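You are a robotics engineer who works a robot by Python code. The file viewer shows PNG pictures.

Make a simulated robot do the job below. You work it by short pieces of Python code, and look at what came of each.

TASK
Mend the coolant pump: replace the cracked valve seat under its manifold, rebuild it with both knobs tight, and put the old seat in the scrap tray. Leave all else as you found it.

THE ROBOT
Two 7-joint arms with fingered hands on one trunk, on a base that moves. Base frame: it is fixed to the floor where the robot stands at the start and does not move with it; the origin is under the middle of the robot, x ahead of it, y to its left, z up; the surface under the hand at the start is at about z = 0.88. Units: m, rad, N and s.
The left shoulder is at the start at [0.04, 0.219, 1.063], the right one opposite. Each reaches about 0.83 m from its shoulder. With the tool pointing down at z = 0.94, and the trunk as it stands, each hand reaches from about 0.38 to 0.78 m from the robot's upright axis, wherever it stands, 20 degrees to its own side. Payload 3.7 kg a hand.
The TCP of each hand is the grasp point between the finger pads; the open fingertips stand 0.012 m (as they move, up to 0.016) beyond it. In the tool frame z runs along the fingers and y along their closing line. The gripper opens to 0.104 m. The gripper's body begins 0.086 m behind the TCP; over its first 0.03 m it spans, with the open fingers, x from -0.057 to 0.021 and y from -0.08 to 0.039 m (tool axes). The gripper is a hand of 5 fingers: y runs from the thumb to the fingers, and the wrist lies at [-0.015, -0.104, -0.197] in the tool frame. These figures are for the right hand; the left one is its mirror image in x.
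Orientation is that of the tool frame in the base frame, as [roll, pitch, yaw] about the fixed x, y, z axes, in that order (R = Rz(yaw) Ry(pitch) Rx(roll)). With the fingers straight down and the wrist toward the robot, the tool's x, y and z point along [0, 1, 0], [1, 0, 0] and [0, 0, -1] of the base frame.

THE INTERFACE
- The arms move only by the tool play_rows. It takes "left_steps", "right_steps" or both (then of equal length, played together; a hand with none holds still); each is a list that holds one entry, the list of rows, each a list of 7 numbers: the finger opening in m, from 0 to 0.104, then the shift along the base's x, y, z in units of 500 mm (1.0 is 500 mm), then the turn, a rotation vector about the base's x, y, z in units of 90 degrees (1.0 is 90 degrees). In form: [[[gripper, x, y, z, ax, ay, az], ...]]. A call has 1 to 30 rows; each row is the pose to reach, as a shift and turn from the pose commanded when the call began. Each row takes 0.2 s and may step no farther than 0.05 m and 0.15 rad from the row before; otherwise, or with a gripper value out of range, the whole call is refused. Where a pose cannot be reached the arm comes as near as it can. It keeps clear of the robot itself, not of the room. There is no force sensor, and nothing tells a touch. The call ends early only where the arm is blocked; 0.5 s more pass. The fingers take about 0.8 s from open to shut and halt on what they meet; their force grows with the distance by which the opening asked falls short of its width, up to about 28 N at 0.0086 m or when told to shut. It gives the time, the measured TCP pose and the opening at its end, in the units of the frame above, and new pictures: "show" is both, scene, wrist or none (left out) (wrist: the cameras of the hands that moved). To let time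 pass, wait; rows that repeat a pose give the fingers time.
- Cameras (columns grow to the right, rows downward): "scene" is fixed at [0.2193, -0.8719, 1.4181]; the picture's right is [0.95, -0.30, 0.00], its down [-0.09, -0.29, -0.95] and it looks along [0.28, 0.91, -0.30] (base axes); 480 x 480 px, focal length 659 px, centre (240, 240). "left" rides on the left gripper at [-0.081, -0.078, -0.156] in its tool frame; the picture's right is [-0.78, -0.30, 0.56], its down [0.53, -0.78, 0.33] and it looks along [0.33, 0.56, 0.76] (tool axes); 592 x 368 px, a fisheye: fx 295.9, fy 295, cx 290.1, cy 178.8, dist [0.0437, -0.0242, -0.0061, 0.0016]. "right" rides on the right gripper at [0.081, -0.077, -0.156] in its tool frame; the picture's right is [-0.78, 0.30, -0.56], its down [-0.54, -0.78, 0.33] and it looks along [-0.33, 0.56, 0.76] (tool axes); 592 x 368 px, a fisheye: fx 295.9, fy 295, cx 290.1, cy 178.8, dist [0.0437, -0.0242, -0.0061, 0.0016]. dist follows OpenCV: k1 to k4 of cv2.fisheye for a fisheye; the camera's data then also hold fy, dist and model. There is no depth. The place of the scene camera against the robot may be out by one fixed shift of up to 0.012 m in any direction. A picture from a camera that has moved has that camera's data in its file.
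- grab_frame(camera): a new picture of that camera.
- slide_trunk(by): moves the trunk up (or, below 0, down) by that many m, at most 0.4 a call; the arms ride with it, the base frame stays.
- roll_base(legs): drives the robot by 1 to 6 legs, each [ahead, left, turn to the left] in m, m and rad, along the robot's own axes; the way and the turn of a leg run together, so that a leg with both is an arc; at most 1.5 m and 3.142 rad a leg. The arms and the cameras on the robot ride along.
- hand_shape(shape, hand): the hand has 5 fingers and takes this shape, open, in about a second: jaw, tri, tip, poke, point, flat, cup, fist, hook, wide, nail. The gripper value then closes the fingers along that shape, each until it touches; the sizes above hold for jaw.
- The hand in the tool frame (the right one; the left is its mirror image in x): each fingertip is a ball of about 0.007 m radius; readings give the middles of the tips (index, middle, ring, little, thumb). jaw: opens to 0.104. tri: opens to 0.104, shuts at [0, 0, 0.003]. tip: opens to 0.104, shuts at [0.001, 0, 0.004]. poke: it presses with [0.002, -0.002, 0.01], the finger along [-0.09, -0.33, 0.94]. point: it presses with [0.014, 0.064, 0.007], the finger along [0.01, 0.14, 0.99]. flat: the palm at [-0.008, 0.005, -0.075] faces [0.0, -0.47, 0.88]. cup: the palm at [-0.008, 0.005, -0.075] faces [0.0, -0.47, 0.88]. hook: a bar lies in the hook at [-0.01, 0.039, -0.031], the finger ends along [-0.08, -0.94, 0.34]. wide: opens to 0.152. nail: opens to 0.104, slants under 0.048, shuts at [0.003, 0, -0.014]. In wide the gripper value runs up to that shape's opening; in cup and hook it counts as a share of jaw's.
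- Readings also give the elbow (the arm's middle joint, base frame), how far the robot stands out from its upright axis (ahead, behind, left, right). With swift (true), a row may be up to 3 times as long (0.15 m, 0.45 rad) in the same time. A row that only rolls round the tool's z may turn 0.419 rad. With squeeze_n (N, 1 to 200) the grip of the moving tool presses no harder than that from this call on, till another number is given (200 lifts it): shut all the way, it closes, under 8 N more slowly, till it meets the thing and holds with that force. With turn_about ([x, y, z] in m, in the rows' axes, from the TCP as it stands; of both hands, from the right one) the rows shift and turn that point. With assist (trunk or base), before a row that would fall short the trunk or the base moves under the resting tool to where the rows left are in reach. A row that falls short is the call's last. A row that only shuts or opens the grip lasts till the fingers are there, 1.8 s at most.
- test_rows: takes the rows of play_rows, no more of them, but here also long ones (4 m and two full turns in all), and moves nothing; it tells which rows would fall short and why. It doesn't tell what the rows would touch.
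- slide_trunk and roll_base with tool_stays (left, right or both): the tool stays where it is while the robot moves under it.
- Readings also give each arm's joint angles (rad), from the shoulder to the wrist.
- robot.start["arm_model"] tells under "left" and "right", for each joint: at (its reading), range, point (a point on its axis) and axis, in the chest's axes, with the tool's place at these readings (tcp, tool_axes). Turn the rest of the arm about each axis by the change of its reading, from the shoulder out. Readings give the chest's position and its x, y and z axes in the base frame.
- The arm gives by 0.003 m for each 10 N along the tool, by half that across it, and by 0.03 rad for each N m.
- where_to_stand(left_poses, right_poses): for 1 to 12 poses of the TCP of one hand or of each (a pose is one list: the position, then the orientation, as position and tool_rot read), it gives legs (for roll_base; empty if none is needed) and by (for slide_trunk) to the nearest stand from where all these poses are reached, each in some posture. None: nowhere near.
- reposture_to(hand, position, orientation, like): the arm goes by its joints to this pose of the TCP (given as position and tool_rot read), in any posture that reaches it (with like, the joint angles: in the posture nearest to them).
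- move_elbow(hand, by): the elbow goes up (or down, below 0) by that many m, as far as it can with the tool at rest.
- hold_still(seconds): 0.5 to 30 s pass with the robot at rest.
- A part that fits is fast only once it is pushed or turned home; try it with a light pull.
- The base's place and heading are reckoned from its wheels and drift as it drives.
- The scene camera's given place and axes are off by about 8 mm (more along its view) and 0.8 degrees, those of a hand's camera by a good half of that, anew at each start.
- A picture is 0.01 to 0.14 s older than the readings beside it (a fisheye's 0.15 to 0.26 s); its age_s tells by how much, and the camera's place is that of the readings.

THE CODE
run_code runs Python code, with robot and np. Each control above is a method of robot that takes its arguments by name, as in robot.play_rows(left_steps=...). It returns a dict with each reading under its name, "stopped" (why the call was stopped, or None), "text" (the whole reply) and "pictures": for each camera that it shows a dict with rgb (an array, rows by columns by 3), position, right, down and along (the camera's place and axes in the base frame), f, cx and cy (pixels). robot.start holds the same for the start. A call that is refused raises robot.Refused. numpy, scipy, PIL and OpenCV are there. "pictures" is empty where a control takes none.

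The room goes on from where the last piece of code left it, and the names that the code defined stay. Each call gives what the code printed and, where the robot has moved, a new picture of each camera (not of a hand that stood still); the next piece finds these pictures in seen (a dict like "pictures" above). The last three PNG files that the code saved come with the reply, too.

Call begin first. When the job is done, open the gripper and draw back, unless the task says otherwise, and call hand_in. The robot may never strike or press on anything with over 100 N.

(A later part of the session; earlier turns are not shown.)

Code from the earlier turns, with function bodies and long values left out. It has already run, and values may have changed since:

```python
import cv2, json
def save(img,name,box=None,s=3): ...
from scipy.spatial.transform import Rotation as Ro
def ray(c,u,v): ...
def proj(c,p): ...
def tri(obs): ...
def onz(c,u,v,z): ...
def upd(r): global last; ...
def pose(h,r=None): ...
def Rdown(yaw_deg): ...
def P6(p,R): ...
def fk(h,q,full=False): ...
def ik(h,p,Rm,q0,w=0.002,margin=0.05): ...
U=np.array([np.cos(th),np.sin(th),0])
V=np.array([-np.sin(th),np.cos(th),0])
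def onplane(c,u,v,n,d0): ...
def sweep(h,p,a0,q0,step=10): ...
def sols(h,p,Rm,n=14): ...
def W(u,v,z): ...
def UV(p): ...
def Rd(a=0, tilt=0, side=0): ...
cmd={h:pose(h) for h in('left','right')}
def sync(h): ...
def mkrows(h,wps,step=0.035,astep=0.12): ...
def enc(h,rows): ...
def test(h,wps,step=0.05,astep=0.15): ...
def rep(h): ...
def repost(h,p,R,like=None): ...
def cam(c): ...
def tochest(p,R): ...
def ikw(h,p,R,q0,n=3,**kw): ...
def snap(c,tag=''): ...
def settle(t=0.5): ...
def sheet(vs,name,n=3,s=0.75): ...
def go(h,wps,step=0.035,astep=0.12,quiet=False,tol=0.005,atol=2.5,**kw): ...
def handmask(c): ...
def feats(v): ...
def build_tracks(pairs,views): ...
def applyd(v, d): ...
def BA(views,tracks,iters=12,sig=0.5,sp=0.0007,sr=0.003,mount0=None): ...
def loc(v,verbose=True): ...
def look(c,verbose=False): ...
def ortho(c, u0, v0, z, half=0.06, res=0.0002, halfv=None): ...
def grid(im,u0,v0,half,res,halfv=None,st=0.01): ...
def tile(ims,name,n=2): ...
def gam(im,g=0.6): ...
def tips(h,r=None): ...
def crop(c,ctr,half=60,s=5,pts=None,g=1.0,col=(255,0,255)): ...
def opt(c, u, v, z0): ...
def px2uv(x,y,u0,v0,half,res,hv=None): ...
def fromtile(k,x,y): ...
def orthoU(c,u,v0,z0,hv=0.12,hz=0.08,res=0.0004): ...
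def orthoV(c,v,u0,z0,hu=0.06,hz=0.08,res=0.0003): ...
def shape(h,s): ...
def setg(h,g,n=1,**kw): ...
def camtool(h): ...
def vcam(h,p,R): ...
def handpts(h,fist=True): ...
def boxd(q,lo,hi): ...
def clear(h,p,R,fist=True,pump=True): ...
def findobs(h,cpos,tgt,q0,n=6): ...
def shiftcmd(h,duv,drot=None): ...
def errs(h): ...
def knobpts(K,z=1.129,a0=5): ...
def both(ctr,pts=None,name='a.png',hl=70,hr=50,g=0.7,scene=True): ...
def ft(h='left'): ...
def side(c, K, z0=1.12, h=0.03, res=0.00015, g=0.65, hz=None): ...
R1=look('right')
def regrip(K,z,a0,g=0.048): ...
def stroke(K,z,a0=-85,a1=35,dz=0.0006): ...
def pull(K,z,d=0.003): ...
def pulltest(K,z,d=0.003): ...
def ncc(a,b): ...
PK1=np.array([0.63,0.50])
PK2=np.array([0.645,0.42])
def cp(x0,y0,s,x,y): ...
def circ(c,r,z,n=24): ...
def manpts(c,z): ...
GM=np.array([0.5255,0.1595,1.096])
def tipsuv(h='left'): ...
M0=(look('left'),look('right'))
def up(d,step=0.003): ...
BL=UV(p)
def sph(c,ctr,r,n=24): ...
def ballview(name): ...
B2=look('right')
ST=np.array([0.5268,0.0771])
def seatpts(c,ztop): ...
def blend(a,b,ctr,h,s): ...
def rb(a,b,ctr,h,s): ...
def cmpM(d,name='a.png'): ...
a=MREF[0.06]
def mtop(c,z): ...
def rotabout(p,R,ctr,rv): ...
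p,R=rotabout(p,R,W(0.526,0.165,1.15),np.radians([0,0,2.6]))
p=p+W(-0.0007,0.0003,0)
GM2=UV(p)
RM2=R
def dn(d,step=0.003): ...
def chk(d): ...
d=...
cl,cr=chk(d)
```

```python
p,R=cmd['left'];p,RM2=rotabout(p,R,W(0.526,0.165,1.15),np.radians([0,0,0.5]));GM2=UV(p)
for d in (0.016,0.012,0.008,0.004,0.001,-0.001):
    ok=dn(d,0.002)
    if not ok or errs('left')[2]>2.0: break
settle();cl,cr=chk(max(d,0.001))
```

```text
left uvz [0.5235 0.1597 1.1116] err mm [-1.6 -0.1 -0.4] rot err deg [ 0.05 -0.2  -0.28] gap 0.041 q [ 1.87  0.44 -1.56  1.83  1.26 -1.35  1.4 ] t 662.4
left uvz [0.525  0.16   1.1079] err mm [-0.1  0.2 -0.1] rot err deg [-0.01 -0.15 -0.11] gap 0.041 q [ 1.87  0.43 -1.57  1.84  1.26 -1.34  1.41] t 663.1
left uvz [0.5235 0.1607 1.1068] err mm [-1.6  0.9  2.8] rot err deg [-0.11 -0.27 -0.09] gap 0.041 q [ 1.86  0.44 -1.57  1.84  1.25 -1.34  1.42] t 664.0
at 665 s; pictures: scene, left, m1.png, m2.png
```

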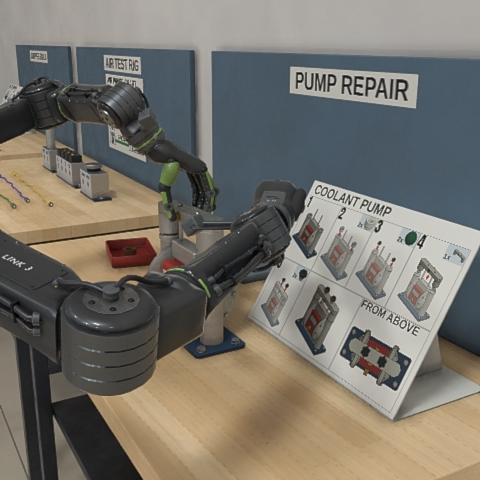

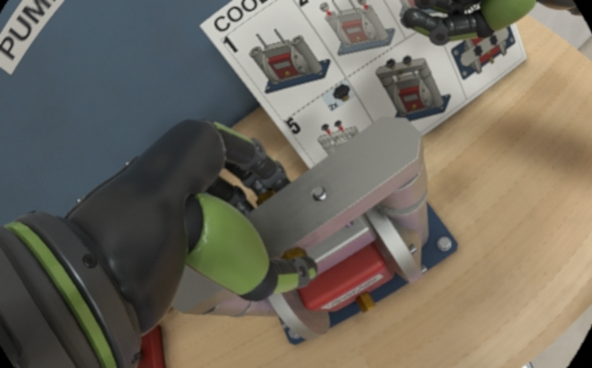

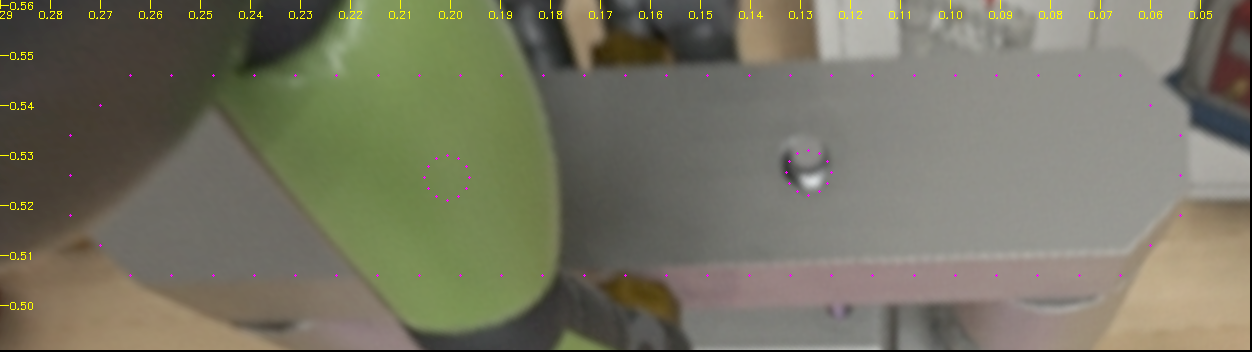

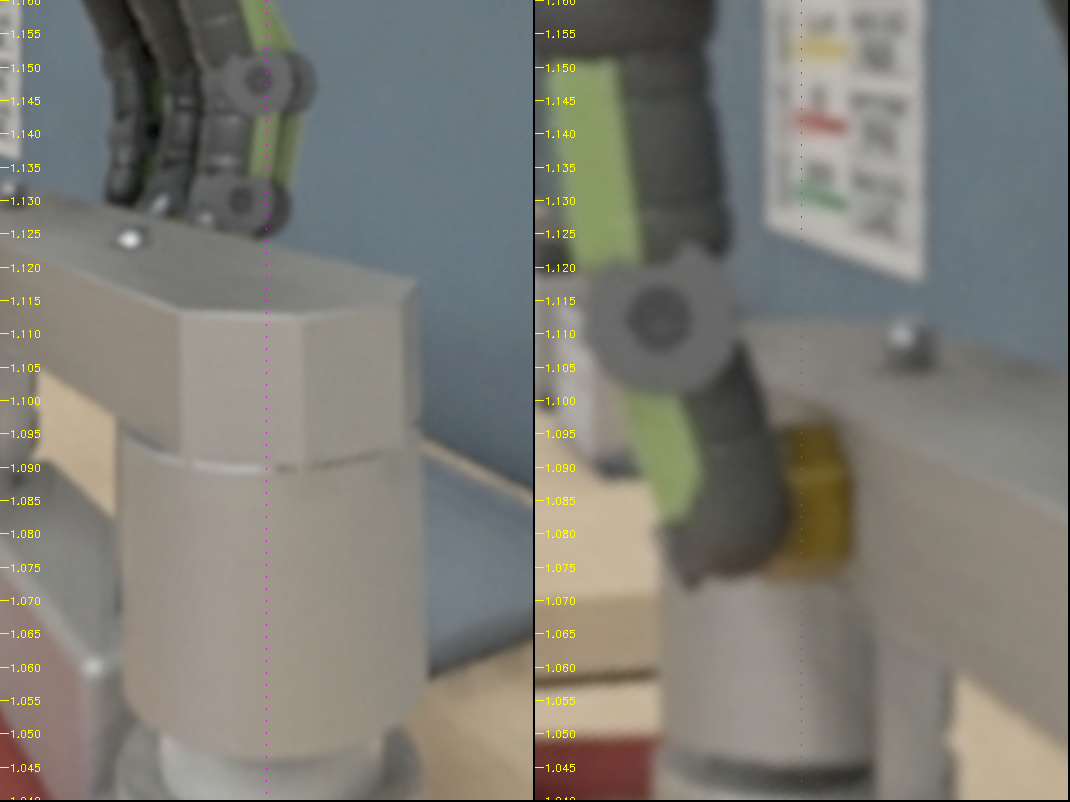

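```python
dn(0.017,0.002);settle()
cl,cr=look('left',True),look('right',True)
tile([side(cr,ST,1.06,0.035,0.0001,hz=0.03),side(cl,ST,1.06,0.035,0.0001,hz=0.03)],'m1.png',2)
tile([mtop(cl,1.121)],'m2.png',1)
print(UV(cl['position']),UV(cr['position']))
```

```text
left uvz [0.5231 0.1605 1.1133] err mm [-1.9  0.8  0.3] rot err deg [ 0.1  -0.08 -0.  ] gap 0.0409 q [ 1.87  0.43 -1.56  1.83  1.27 -1.36  1.4 ] t 665.8
loc left 167 med 0.37 [ 0.4  0.1 -0.2 -1.4  0.6 -0.1]
loc right 96 med 0.45 [ 0.  -0.   0.2  0.4  0.3  0.7]
[0.4329 0.1077 1.2846] [ 0.4395 -0.0804  1.1569]
at 666 s; pictures: scene, left, m1.png, m2.png
```

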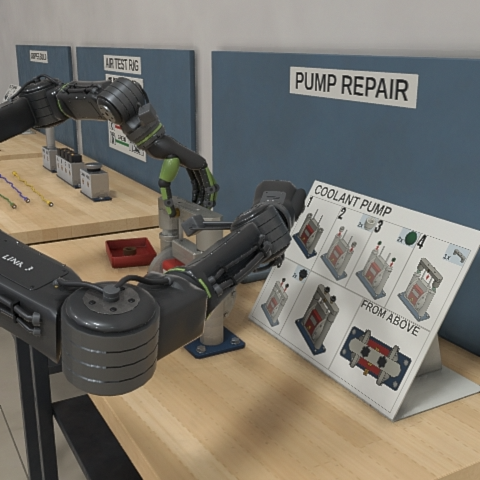

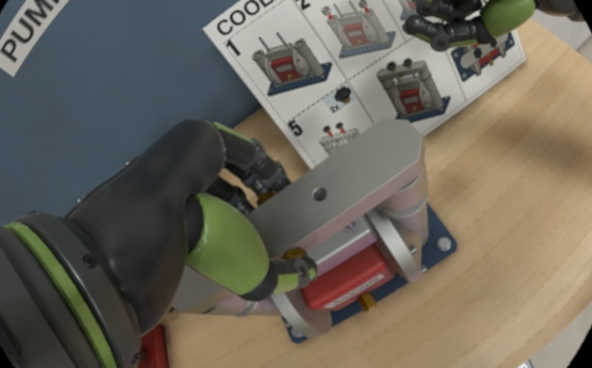

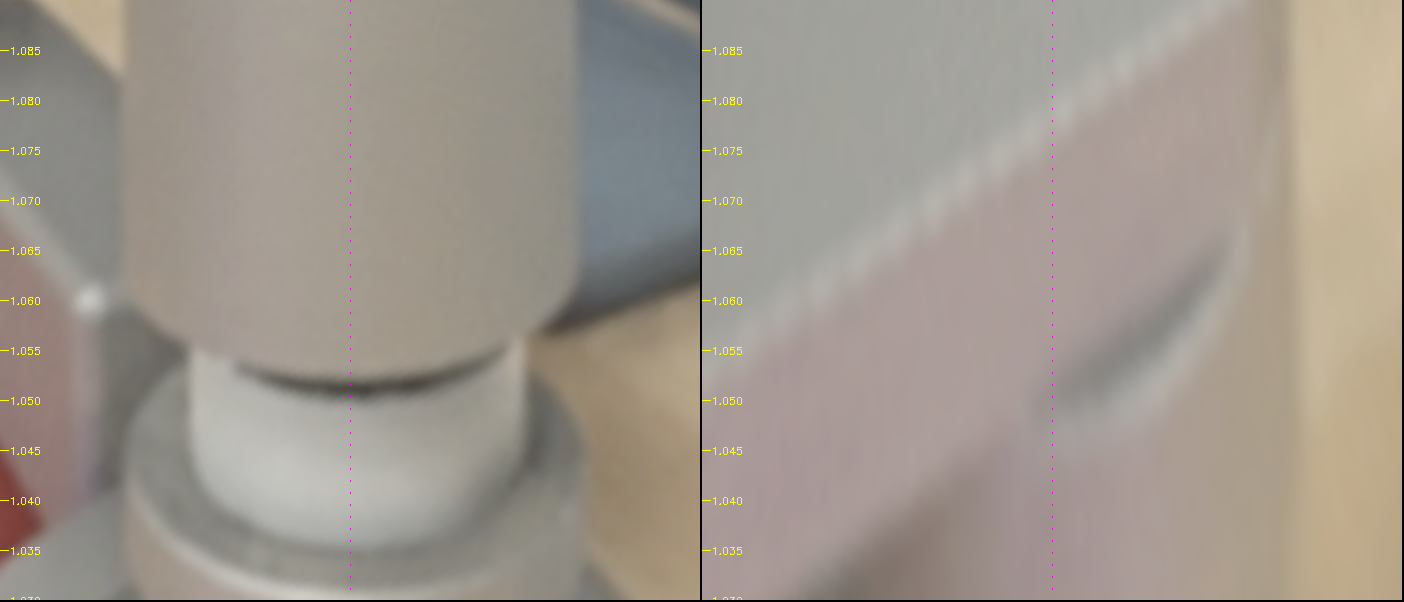

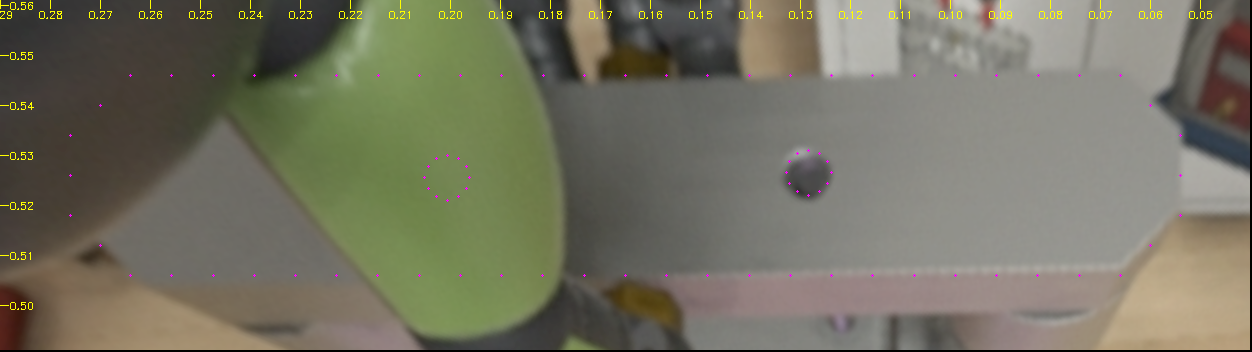

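```python
def mv(du,dv,d): return go('left',[(W(GM2[0]+du,GM2[1]+dv,GM[2]+d),RM2,None)]*2,step=0.002,tol=0.007,quiet=True)
ims=[]
def shot(lbl):
    settle();c=look('right');im=side(c,ST,1.055,0.03,0.00018,hz=0.03);cv2.putText(im,lbl,(60,20),0,0.5,(255,0,0),1);ims.append(im);print(lbl,errs('left').round(1))
mv(0.0004,0,0.0135);shot('0')
mv(0.0004,0,0.0115);shot('1')
for k,(du,dv) in enumerate([(0.0004,-0.0012),(-0.0008,0),(0.0004,0.0012),(0.0016,0),(0.0004,-0.0012),(0.0004,0)]):
    mv(du,dv,0.0115);shot(str((du,dv)))
tile(ims,'m1.png',4)
```

```text
0 [ 0.2  0.1  0.7  0.1 -0.1 -0. ]
1 [-1.4 -0.2 -0.7  0.1 -0.1 -0. ]
(0.0004, -0.0012) [-1.4  0.5 -0.4  0.  -0.1  0.1]
(-0.0008, 0) [-0.5  0.3  2.1  0.1 -0.1 -0.1]
(0.0004, 0.0012) [-1.1  0.1  0.8  0.1 -0.1 -0.1]
(0.0016, 0) [-1.8 -1.   1.3  0.2 -0.1  0.1]
(0.0004, -0.0012) [-0.8 -0.1  0.9  0.1 -0.1  0.1]
(0.0004, 0) [-0.7 -0.6 -0.   0.1 -0.2  0.1]
at 675 s; pictures: scene, left, m1.png
```

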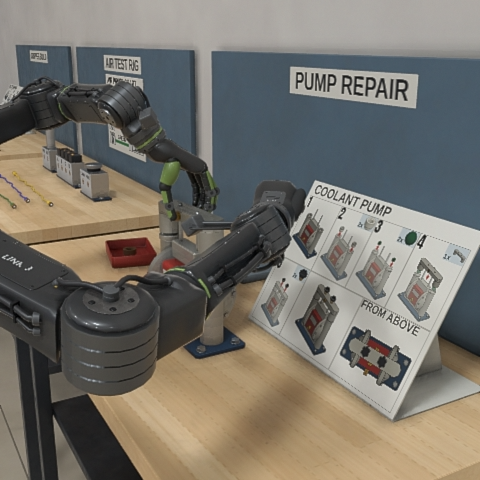

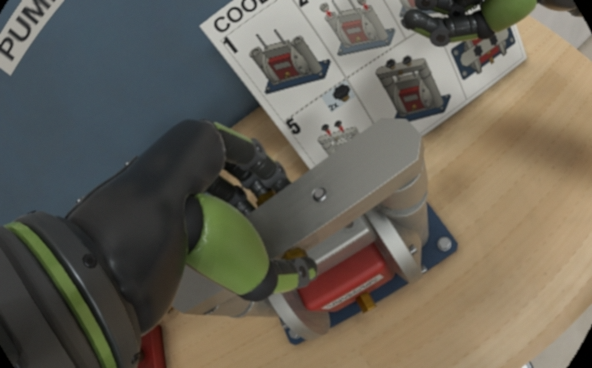

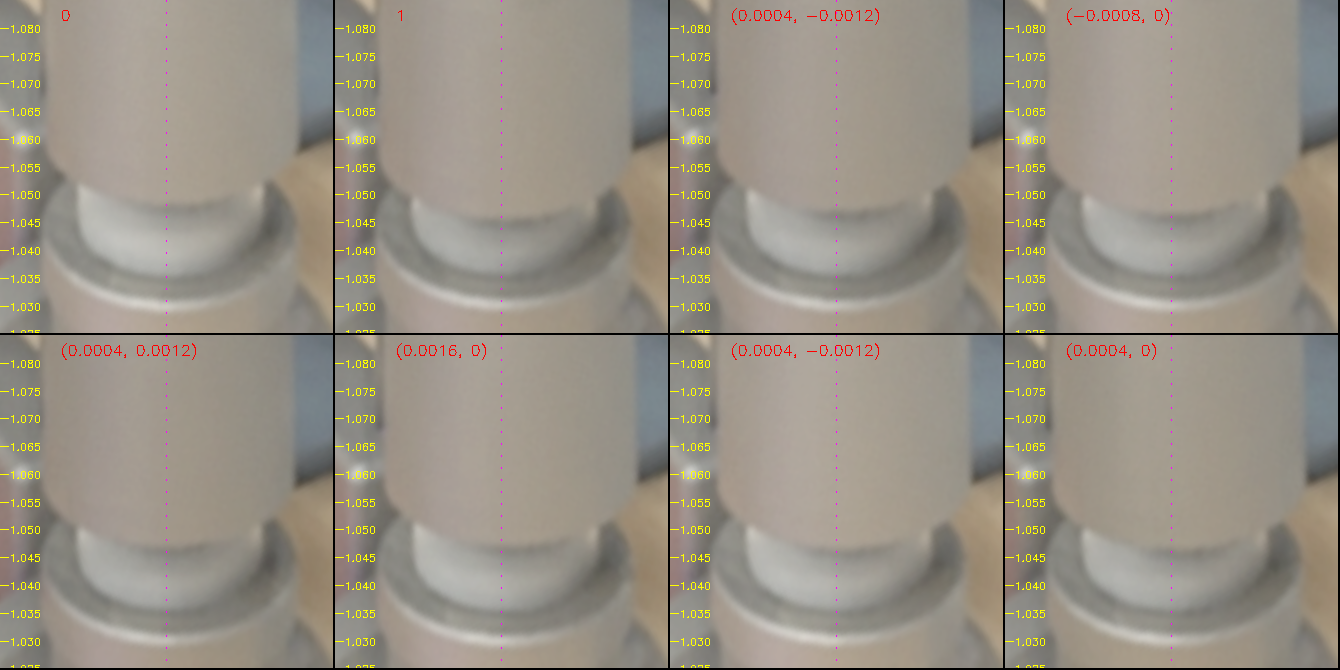

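```python
cl,cr,cs=look('left',True),look('right',True),look('scene')
K2=np.array([0.5266,0.1284]);K1=np.array([0.5256,0.2006])
tile([grid(ortho(cl,*K2,1.116,0.012,0.00005),*K2,0.012,0.00005,st=0.002),side(cr,K2,1.105,0.024,0.0001),side(cr,K1,1.105,0.024,0.0001),side(cr,BL[:2],1.055,0.03,0.000125),side(cs,BL[:2],1.055,0.03,0.000125),side(B2,K2,1.09,0.024,0.0001)],'m1.png',3)
```

```text
loc left 169 med 0.37 [ 1.5 -0.8 -1.1 -1.6 -0.4  1.6]
loc right 105 med 0.51 [-0.1 -0.3  0.2  0.1  0.7  0.6]
at 675 s; pictures: m1.png
```

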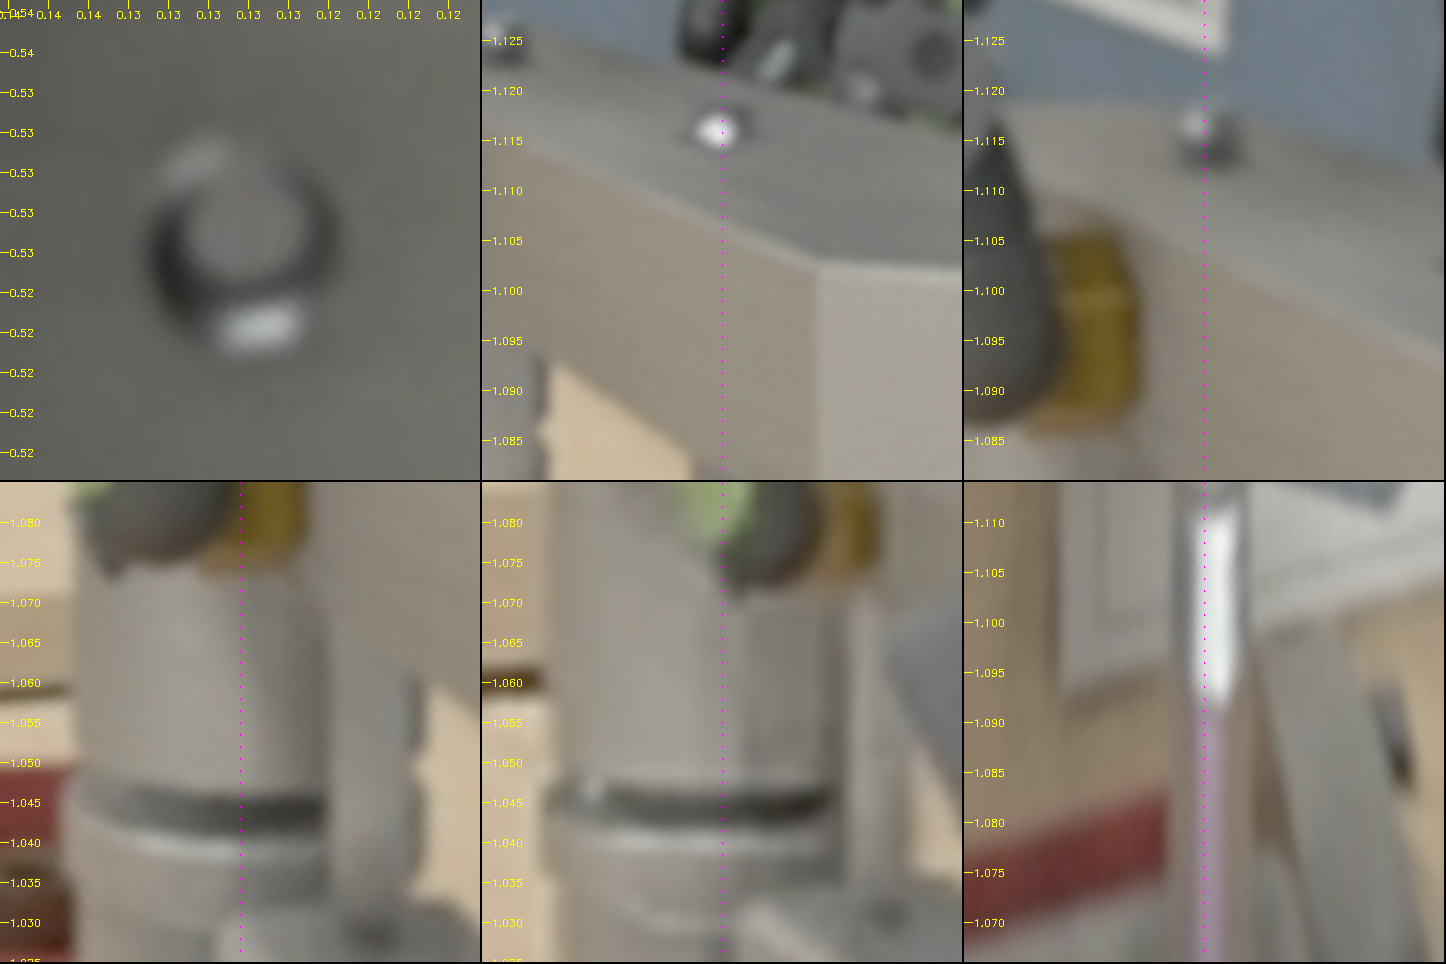

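```python
def mv2(du,dv,d,roll=0,yaw=0,pitch=0):
    p=W(GM2[0]+du,GM2[1]+dv,GM[2]+d);p,R=rotabout(p,RM2,W(0.526+du,0.165+dv,1.094+d),np.radians(roll*U+pitch*V+np.array([0,0,yaw])))
    return go('left',[(p,R,None)]*2,step=0.002,tol=0.007,quiet=True)
ims=[];ims2=[]
def shot(lbl):
    settle();c=look('right')
    for K,L in((ST,ims),(BL[:2],ims2)):
        im=side(c,K,1.055,0.03,0.00018,hz=0.03);cv2.putText(im,lbl,(60,20),0,0.5,(255,0,0),1);L.append(im)
    print(lbl,errs('left').round(1))
mv2(0.0002,0,0.021);shot('up')
mv2(0.0002,0.0003,0.019,1.5);shot('roll')
mv2(0.0002,0.0003,0.015,1.5);shot('15')
mv2(0.0002,0.0003,0.012,1.5);shot('12')
tile(ims+ims2,'m1.png',4)
```

```text
up [ 0.1 -0.8  0.1  0.1 -0.1  0.1]
roll [-1.4 -0.3  1.   0.1  0.  -0.2]
15 [-0.9  0.2  0.   0.1  0.  -0.2]
12 [-0.7 -1.  -0.7  0.2 -0.1 -0.1]
at 680 s; pictures: scene, m1.png
```

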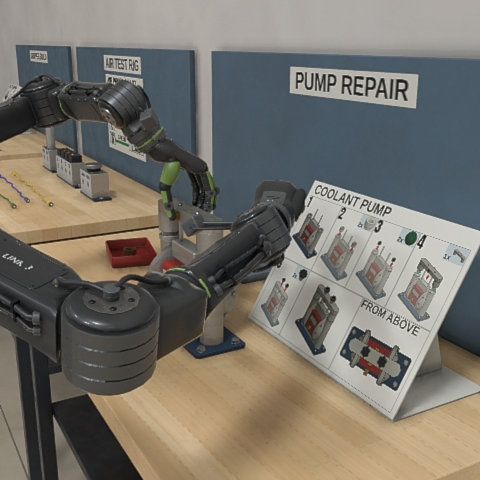

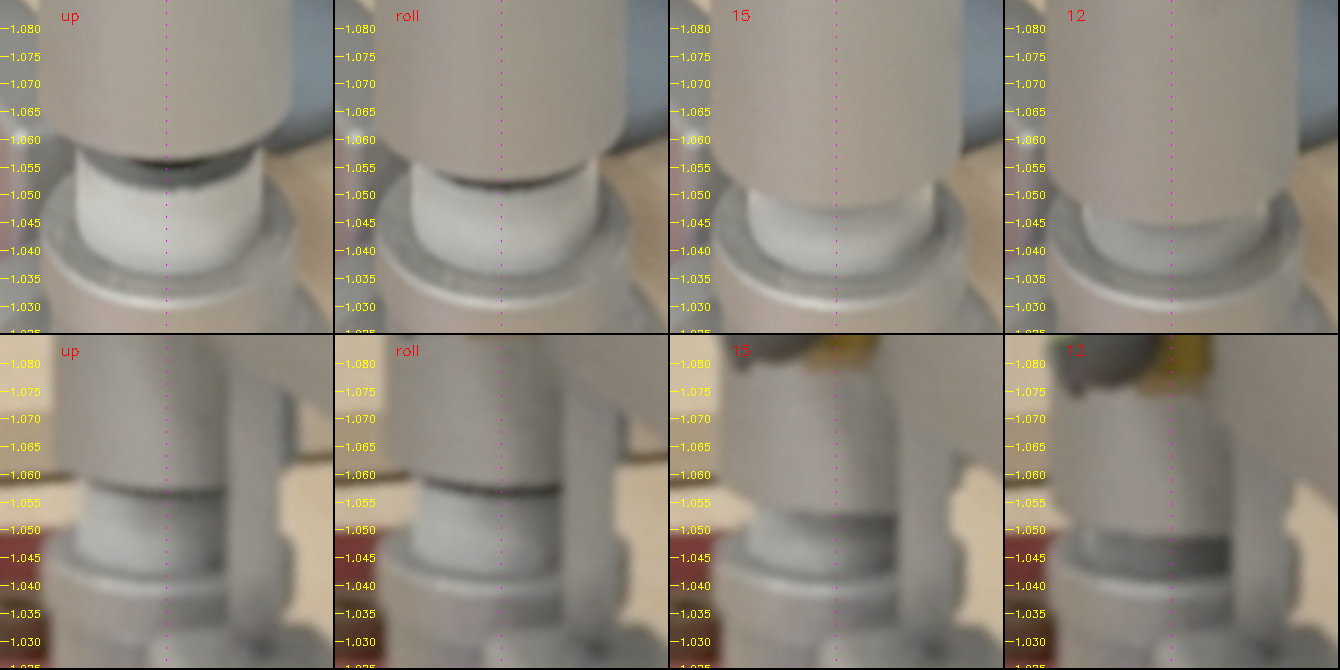

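```python
ims=[];ims2=[]
for d in (0.010,0.007,0.004,0.001):
    mv2(0.0002,0.0003,d,2.3);shot(str(d))
    if errs('left')[2]>2.2: break
tile(ims+ims2,'m1.png',len(ims))
```

```text
0.01 [-1.8 -1.6  0.4  0.1  0.1 -0.1]
0.007 [ 0.6 -0.3 -0.4  0.1  0.1 -0.2]
0.004 [ 0.1  0.9  0.   0.1  0.1 -0.2]
0.001 [-1.6 -1.3  0.   0.1  0.1 -0.2]
at 685 s; pictures: scene, left, m1.png
```

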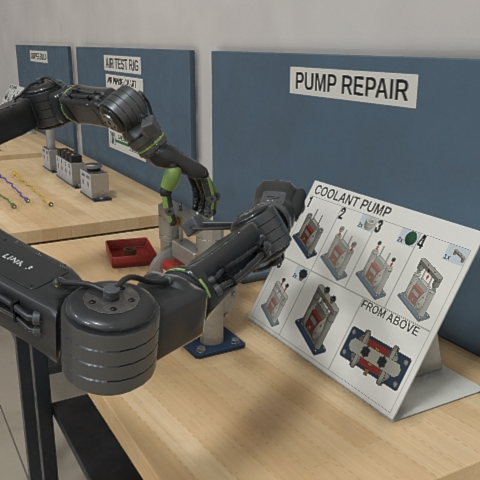

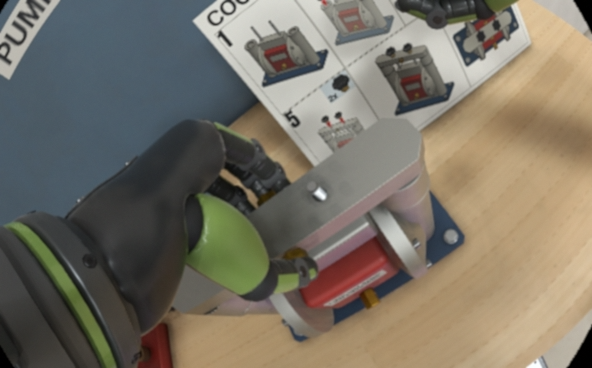

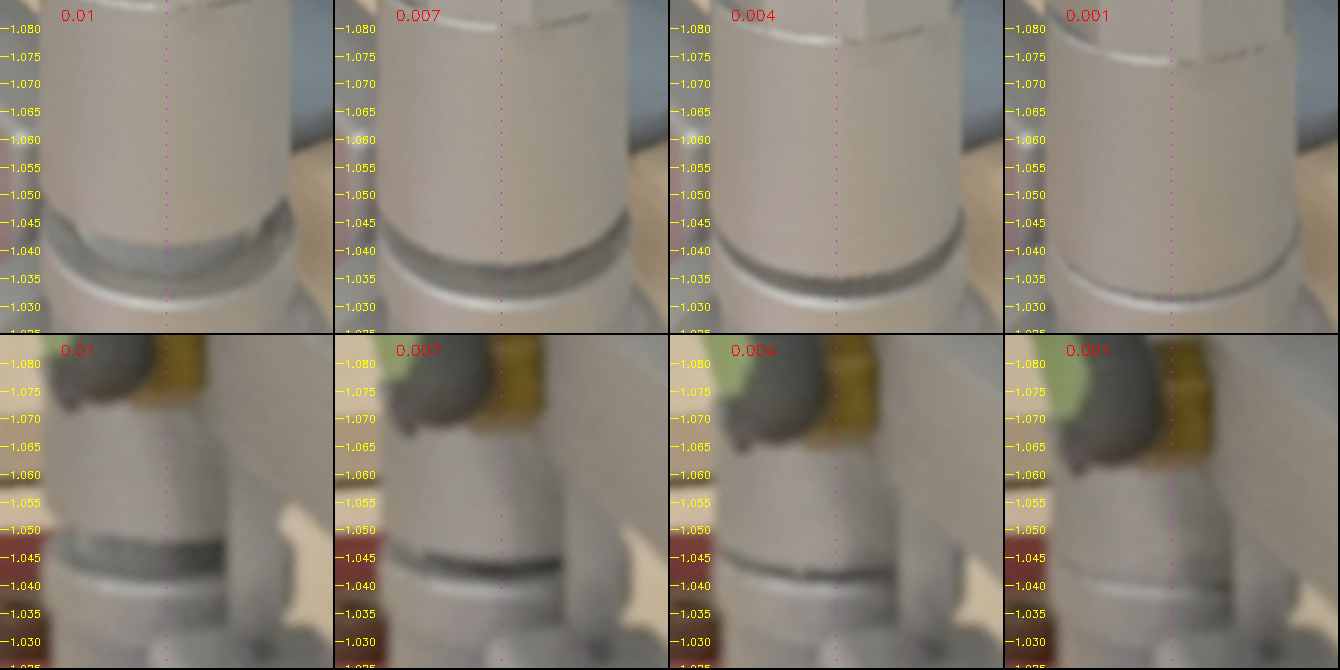

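```python
mv2(0.0002,0.0003,-0.0007,2.3);print(errs('left'))
for g in (0.04,0.05,0.06,0.08): setg('left',g,1)
p,R=cmd['left'];go('left',[(p+[0,0,0.05],None,None),(W(0.526,0.20,1.19),Rd(0),None)],step=0.012);settle()
cl,cr=look('left',True),look('right',True)
tile([side(cr,ST,1.07,0.035,0.00015,hz=0.05),side(R1,ST,1.07,0.035,0.00015,hz=0.05),side(cr,BL[:2],1.07,0.035,0.00015,hz=0.05)],'m1.png',3)
tile([mtop(cl,1.104)],'m2.png',1)
```

```text
[-1.6158 -1.3948  1.5113  0.0996 -0.0225 -0.0996]
left uvz [0.5251 0.1983 1.1904] err mm [-0.9 -1.7  0.4] rot err deg [ 0.04  0.1  -0.13] gap 0.0811 q [ 2.04  0.4  -1.52  1.71  1.41 -1.58  1.3 ] t 691.1
loc left 185 med 0.28 [-0.  -0.2  0.5 -0.6  0.9 -1.7]
loc right 113 med 0.49 [ 0.  -0.5  0.  -0.6  0.3  0.3]
at 692 s; pictures: scene, left, m1.png, m2.png
```

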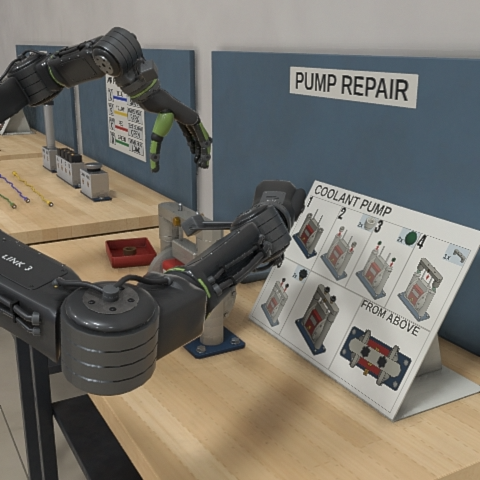

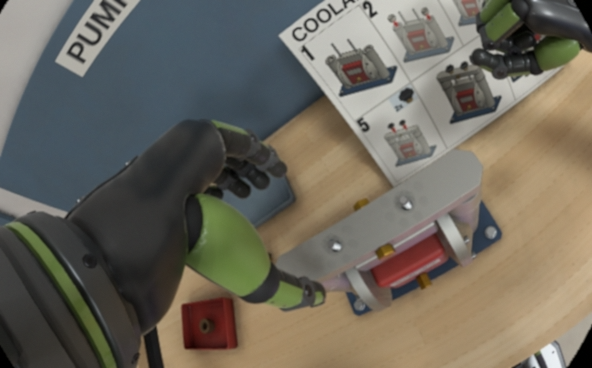

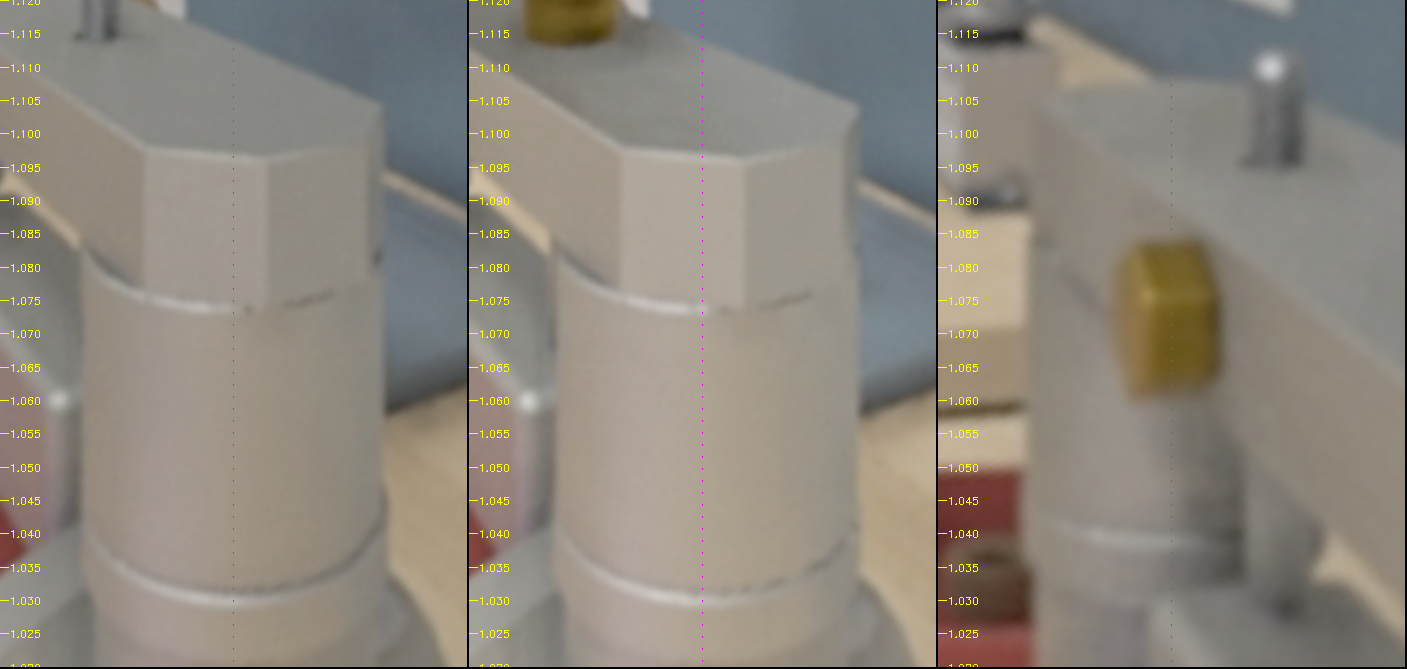

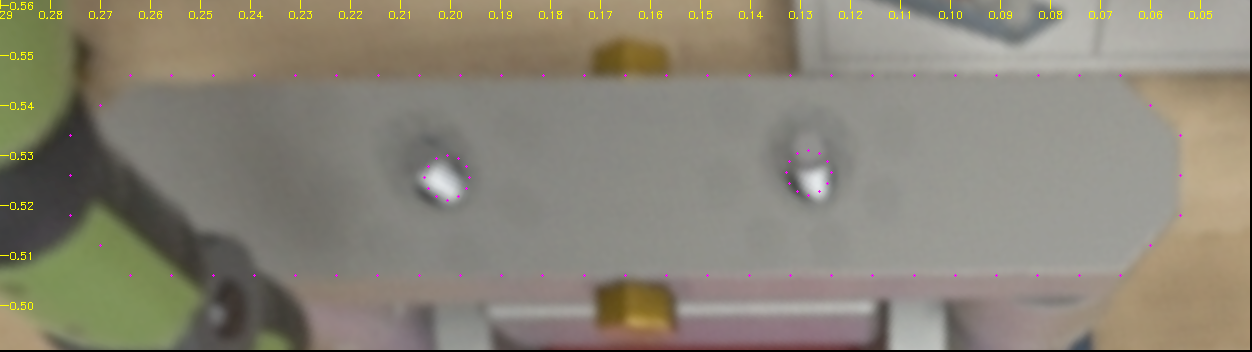

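```python
shape('left','tri');setg('left',0.048,2)
go('left',[(W(0.58,0.44,1.19),Rd(0),None),(W(0.68,0.53,1.06),Rd(5),None),(W(0.70,0.55,0.96),Rd(5),None)]);settle()
KV=look('left',True);print(UV(KV['position']))
def fitknob(c,K,z,plot=True):
    res=0.0002;h=0.03;im=ortho(c,*K,z,h,res);g=cv2.GaussianBlur(cv2.cvtColor(im,cv2.COLOR_RGB2GRAY).astype(np.float32),(0,0),1.5)
    from scipy.ndimage import map_coordinates
    a=np.radians(np.arange(0,360,4))
    def pts(x,dr=0):
        r=0.0165+0.0016*np.cos(6*(a-np.radians(x[2])))+dr
        return np.array([(h-(x[0]+r*np.cos(a)))/res,(h-(x[1]+r*np.sin(a)))/res])
    def sc(x): return -np.mean(np.minimum(map_coordinates(g,pts(x,0.0008),order=1)-map_coordinates(g,pts(x,-0.0008),order=1),60))
    from scipy.optimize import minimize
    best=min(([du,dv,ph] for du in np.arange(-0.005,0.0051,0.001) for dv in np.arange(-0.005,0.0051,0.001) for ph in range(0,60,10)),key=sc)
    x=minimize(lambda y:sc(y*[1e-3,1e-3,5]),np.array(best)/[1e-3,1e-3,5],method='Nelder-Mead').x*[1e-3,1e-3,5]
    im=gam(im,0.6)
    for r_,c_ in pts(x).T: cv2.circle(im,(int(round(c_)),int(round(r_))),1,(255,0,255),-1)
    return np.array(K)+x[:2],x[2]%60,im
k1,ph1,i1=fitknob(KV,PK1,0.906);k2,ph2,i2=fitknob(KV,PK2,0.906)
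print(k1,ph1,k2,ph2);tile([i1,i2],'m1.png')
```

```text
left uvz [0.7016 0.5542 0.9603] err mm [1.6 4.2 0.3] rot err deg [ 0.25 -0.02 -0.15] gap 0.0484 q [ 1.57  0.82 -1.68  1.05  1.37 -0.87  0.42] t 698.1
loc: few 3
[0.6233 0.4607 1.1208]
[0.6285 0.5008] 21.855682183355086 [0.6414 0.4217] 38.941169869744
at 699 s; pictures: scene, left, m1.png
```

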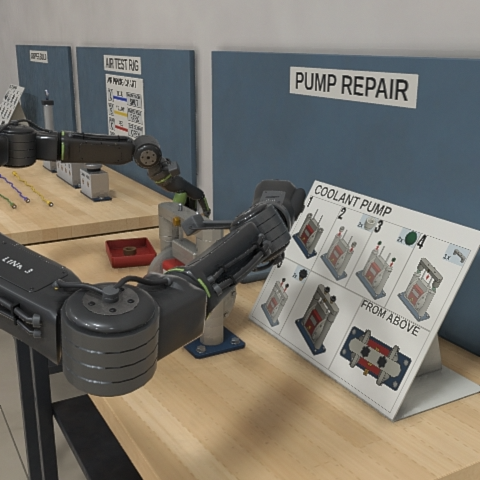

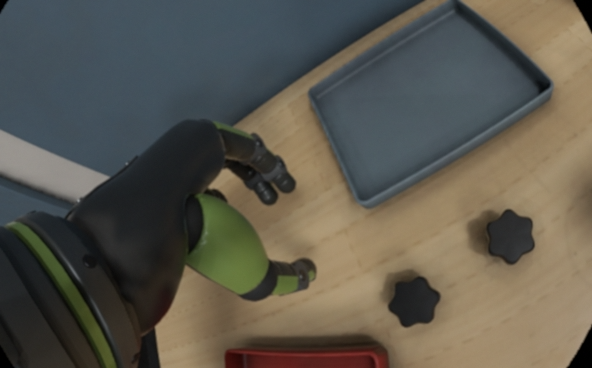

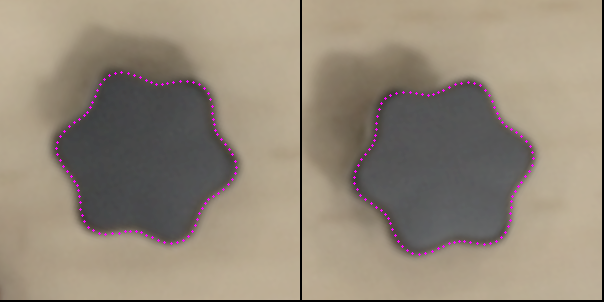

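```python
def pickknob(K,a):
    go('left',[(W(*K,0.95),Rd(a),0.048)]);go('left',[(W(*K,0.9013),None,None)],step=0.008);settle()
    c=look('left');k,ph,im=fitknob(c,K,0.906);p=UV(pose('left')[0]);print('knob-tcp',(k-p[:2])*1000,ph,p)
    print(setg('left',0.0,3,squeeze_n=15),ft())
    c1=look('left')
    go('left',[(W(*K,0.915),None,None)],step=0.004,quiet=True);go('left',[(W(*K,0.97),None,None)],step=0.015);settle();c2=look('left');print(ft())
    return [crop(x,(287,230),45,5,None,0.55) for x in (c,c1,c2)]
ims=pickknob(np.array([0.6287,0.4995]),-8)
K1=np.array([0.5256,0.2010]);K2=np.array([0.5266,0.1284])
go('left',[(W(0.60,0.47,1.12),Rd(0),None),(W(0.56,0.38,1.2),Rd(15),None),(W(*K1,1.19),Rd(35),None)]);go('left',[(W(*K1,1.145),None,None)],step=0.01);settle()
def kchk(K,z0=1.125):
    cl,cr,cs=look('left'),look('right'),look('scene')
    return [side(cr,K,z0,0.022,0.0001),side(cs,K,z0,0.022,0.0001),crop(cl,(297,232),44,5,None,0.6)]
tile(ims+kchk(K1),'m1.png',3)
```

```text
left uvz [0.6286 0.4998 0.9521] err mm [-0.1  0.3  2.1] rot err deg [ 0.11  0.15 -0.04] gap 0.0484 q [ 1.55  1.02 -1.67  1.49  1.31 -0.86  0.44] t 700.5
left uvz [0.628  0.5003 0.8996] err mm [-0.7  0.8 -1.7] rot err deg [ 0.11  0.15 -0.04] gap 0.0484 q [ 1.5   0.99 -1.74  1.46  1.26 -0.74  0.49] t 702.2
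knob-tcp [1.7332 0.9864] 20.78581228802525 [0.628  0.5001 0.8998]
0.0271 [[-8.1, 18.2, 4.5], [9.0, 21.2, 3.1], [-0.3, -20.5, 1.7]]
left uvz [0.6271 0.498  0.9693] err mm [-1.6 -1.5 -0.7] rot err deg [ 0.11  0.1  -0.04] gap 0.0262 q [ 1.61  1.02 -1.67  1.51  1.33 -0.9   0.44] t 707.3
[[-8.1, 18.2, 4.5], [9.0, 21.2, 3.1], [0.3, -19.6, 2.8]]
left uvz [0.525  0.2018 1.1915] err mm [-0.6  0.8  1.5] rot err deg [ 0.31 -0.06 -0.18] gap 0.0263 q [ 2.21  0.2  -1.72  1.52  1.56 -1.78  1.81] t 711.4
left uvz [0.5247 0.2022 1.1434] err mm [-0.9  1.2 -1.6] rot err deg [ 0.39  0.02 -0.35] gap 0.0259 q [ 2.14  0.22 -1.75  1.61  1.51 -1.74  1.9 ] t 713.4
at 714 s; pictures: scene, left, m1.png
```

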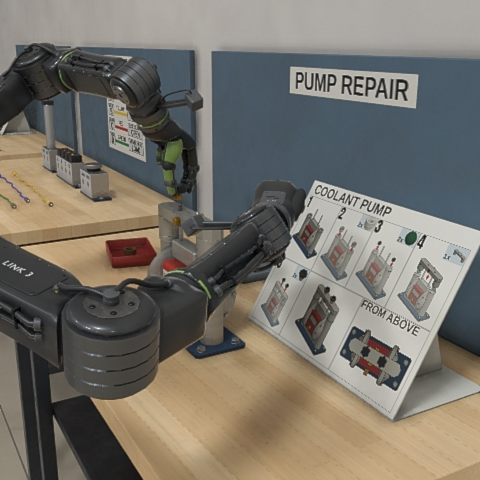

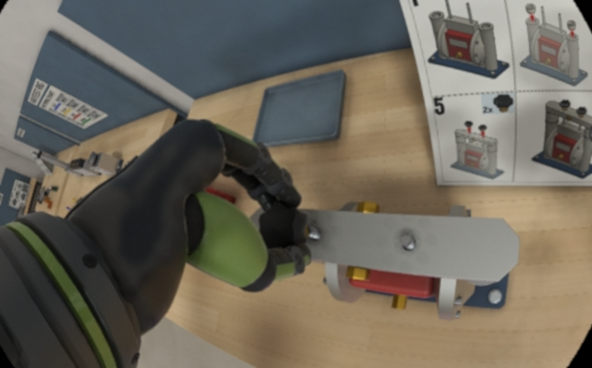

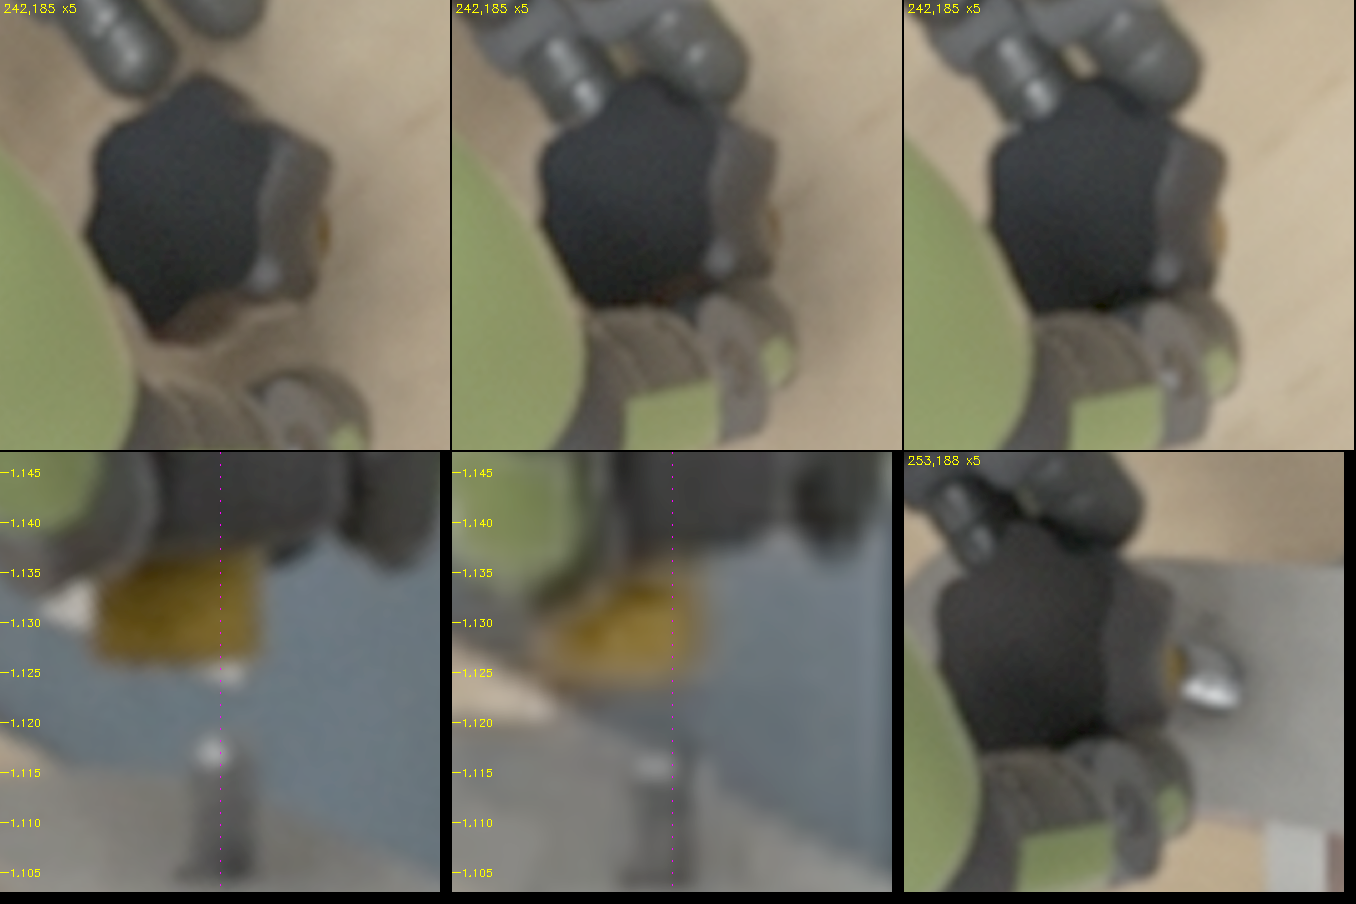

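```python
def knobmodel(K,zb,ph):
    return np.vstack([knobpts(K,zb+0.025,ph),knobpts(K,zb+0.011,ph),circ(K,0.0085,zb,16)])
cl,cr=look('left',True),look('right',True)
k,ph,im=fitknob(cl,K1,1.151);print((k-K1)*1000,ph)
tile([cv2.resize(im,(600,600)),side(cr,K1,1.135,0.03,0.0001),crop(cl,(290,228),42,7,knobmodel(K1+[-0.004,0.001],1.126,4),0.5)],'m1.png',2)
print(tipsuv())
```

```text
loc left 128 med 0.5 [ 0.8 -0.1 -0.6 -0.2  1.  -1.7]
loc right 98 med 0.46 [-0.6 -1.2 -0.7 -0.  -0.5  1.8]
[-1.4024  1.9382] 30.3447360869721
[[0.545, 0.2058, 1.1403], [0.5382, 0.2209, 1.1395], [0.5071, 0.2207, 1.2083], [0.4995, 0.2302, 1.2126], [0.5074, 0.1907, 1.1399]]
at 714 s; pictures: m1.png
```

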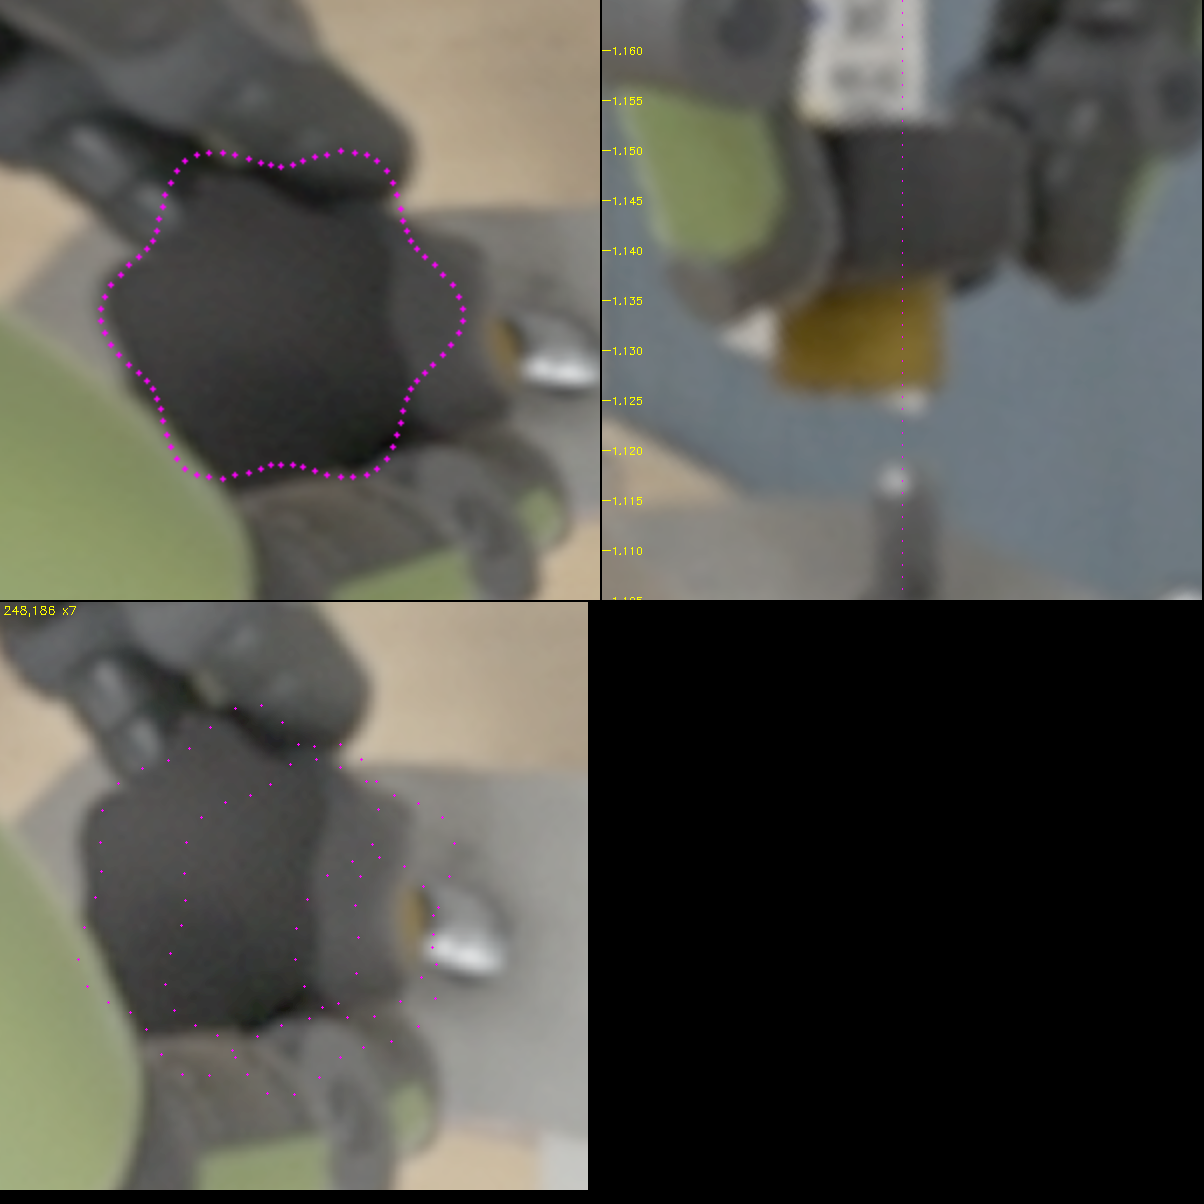

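```python
off=np.array([0.0033,-0.0036])
go('left',[(W(*(K1+off),1.1395),None,None)]*2,step=0.003);settle()
cl,cr=look('left',True),look('right',True)
def kviews(K,zb,ph):
    im=gam(ortho(cl,*K,zb+0.025,0.03,0.0001),0.5)
    for q in knobpts(K,0,ph):
        q=UV(q);cv2.circle(im,(int(round((K[1]+0.03-q[1])/0.0001)),int(round((K[0]+0.03-q[0])/0.0001))),2,(255,0,255),-1)
    return [im,side(cr,K,1.13,0.03,0.0001),crop(cl,(290,228),42,7,np.vstack([circ(K,0.0085,zb,24),circ(K,0.0035,1.117,12)]),0.5)]
tile(kviews(K1,1.1212,10),'m1.png',2)
```

```text
left uvz [0.5284 0.1984 1.1379] err mm [-0.5  1.  -1.6] rot err deg [ 0.39  0.02 -0.35] gap 0.0259 q [ 2.12  0.21 -1.76  1.6   1.5  -1.73  1.9 ] t 715.1
loc left 123 med 0.47 [ 0.2 -0.4 -0.5 -1.2 -1.8 -2. ]
loc right 105 med 0.45 [-0.7 -1.2 -0.7 -0.1 -0.4  1.7]
at 716 s; pictures: scene, left, m1.png
```

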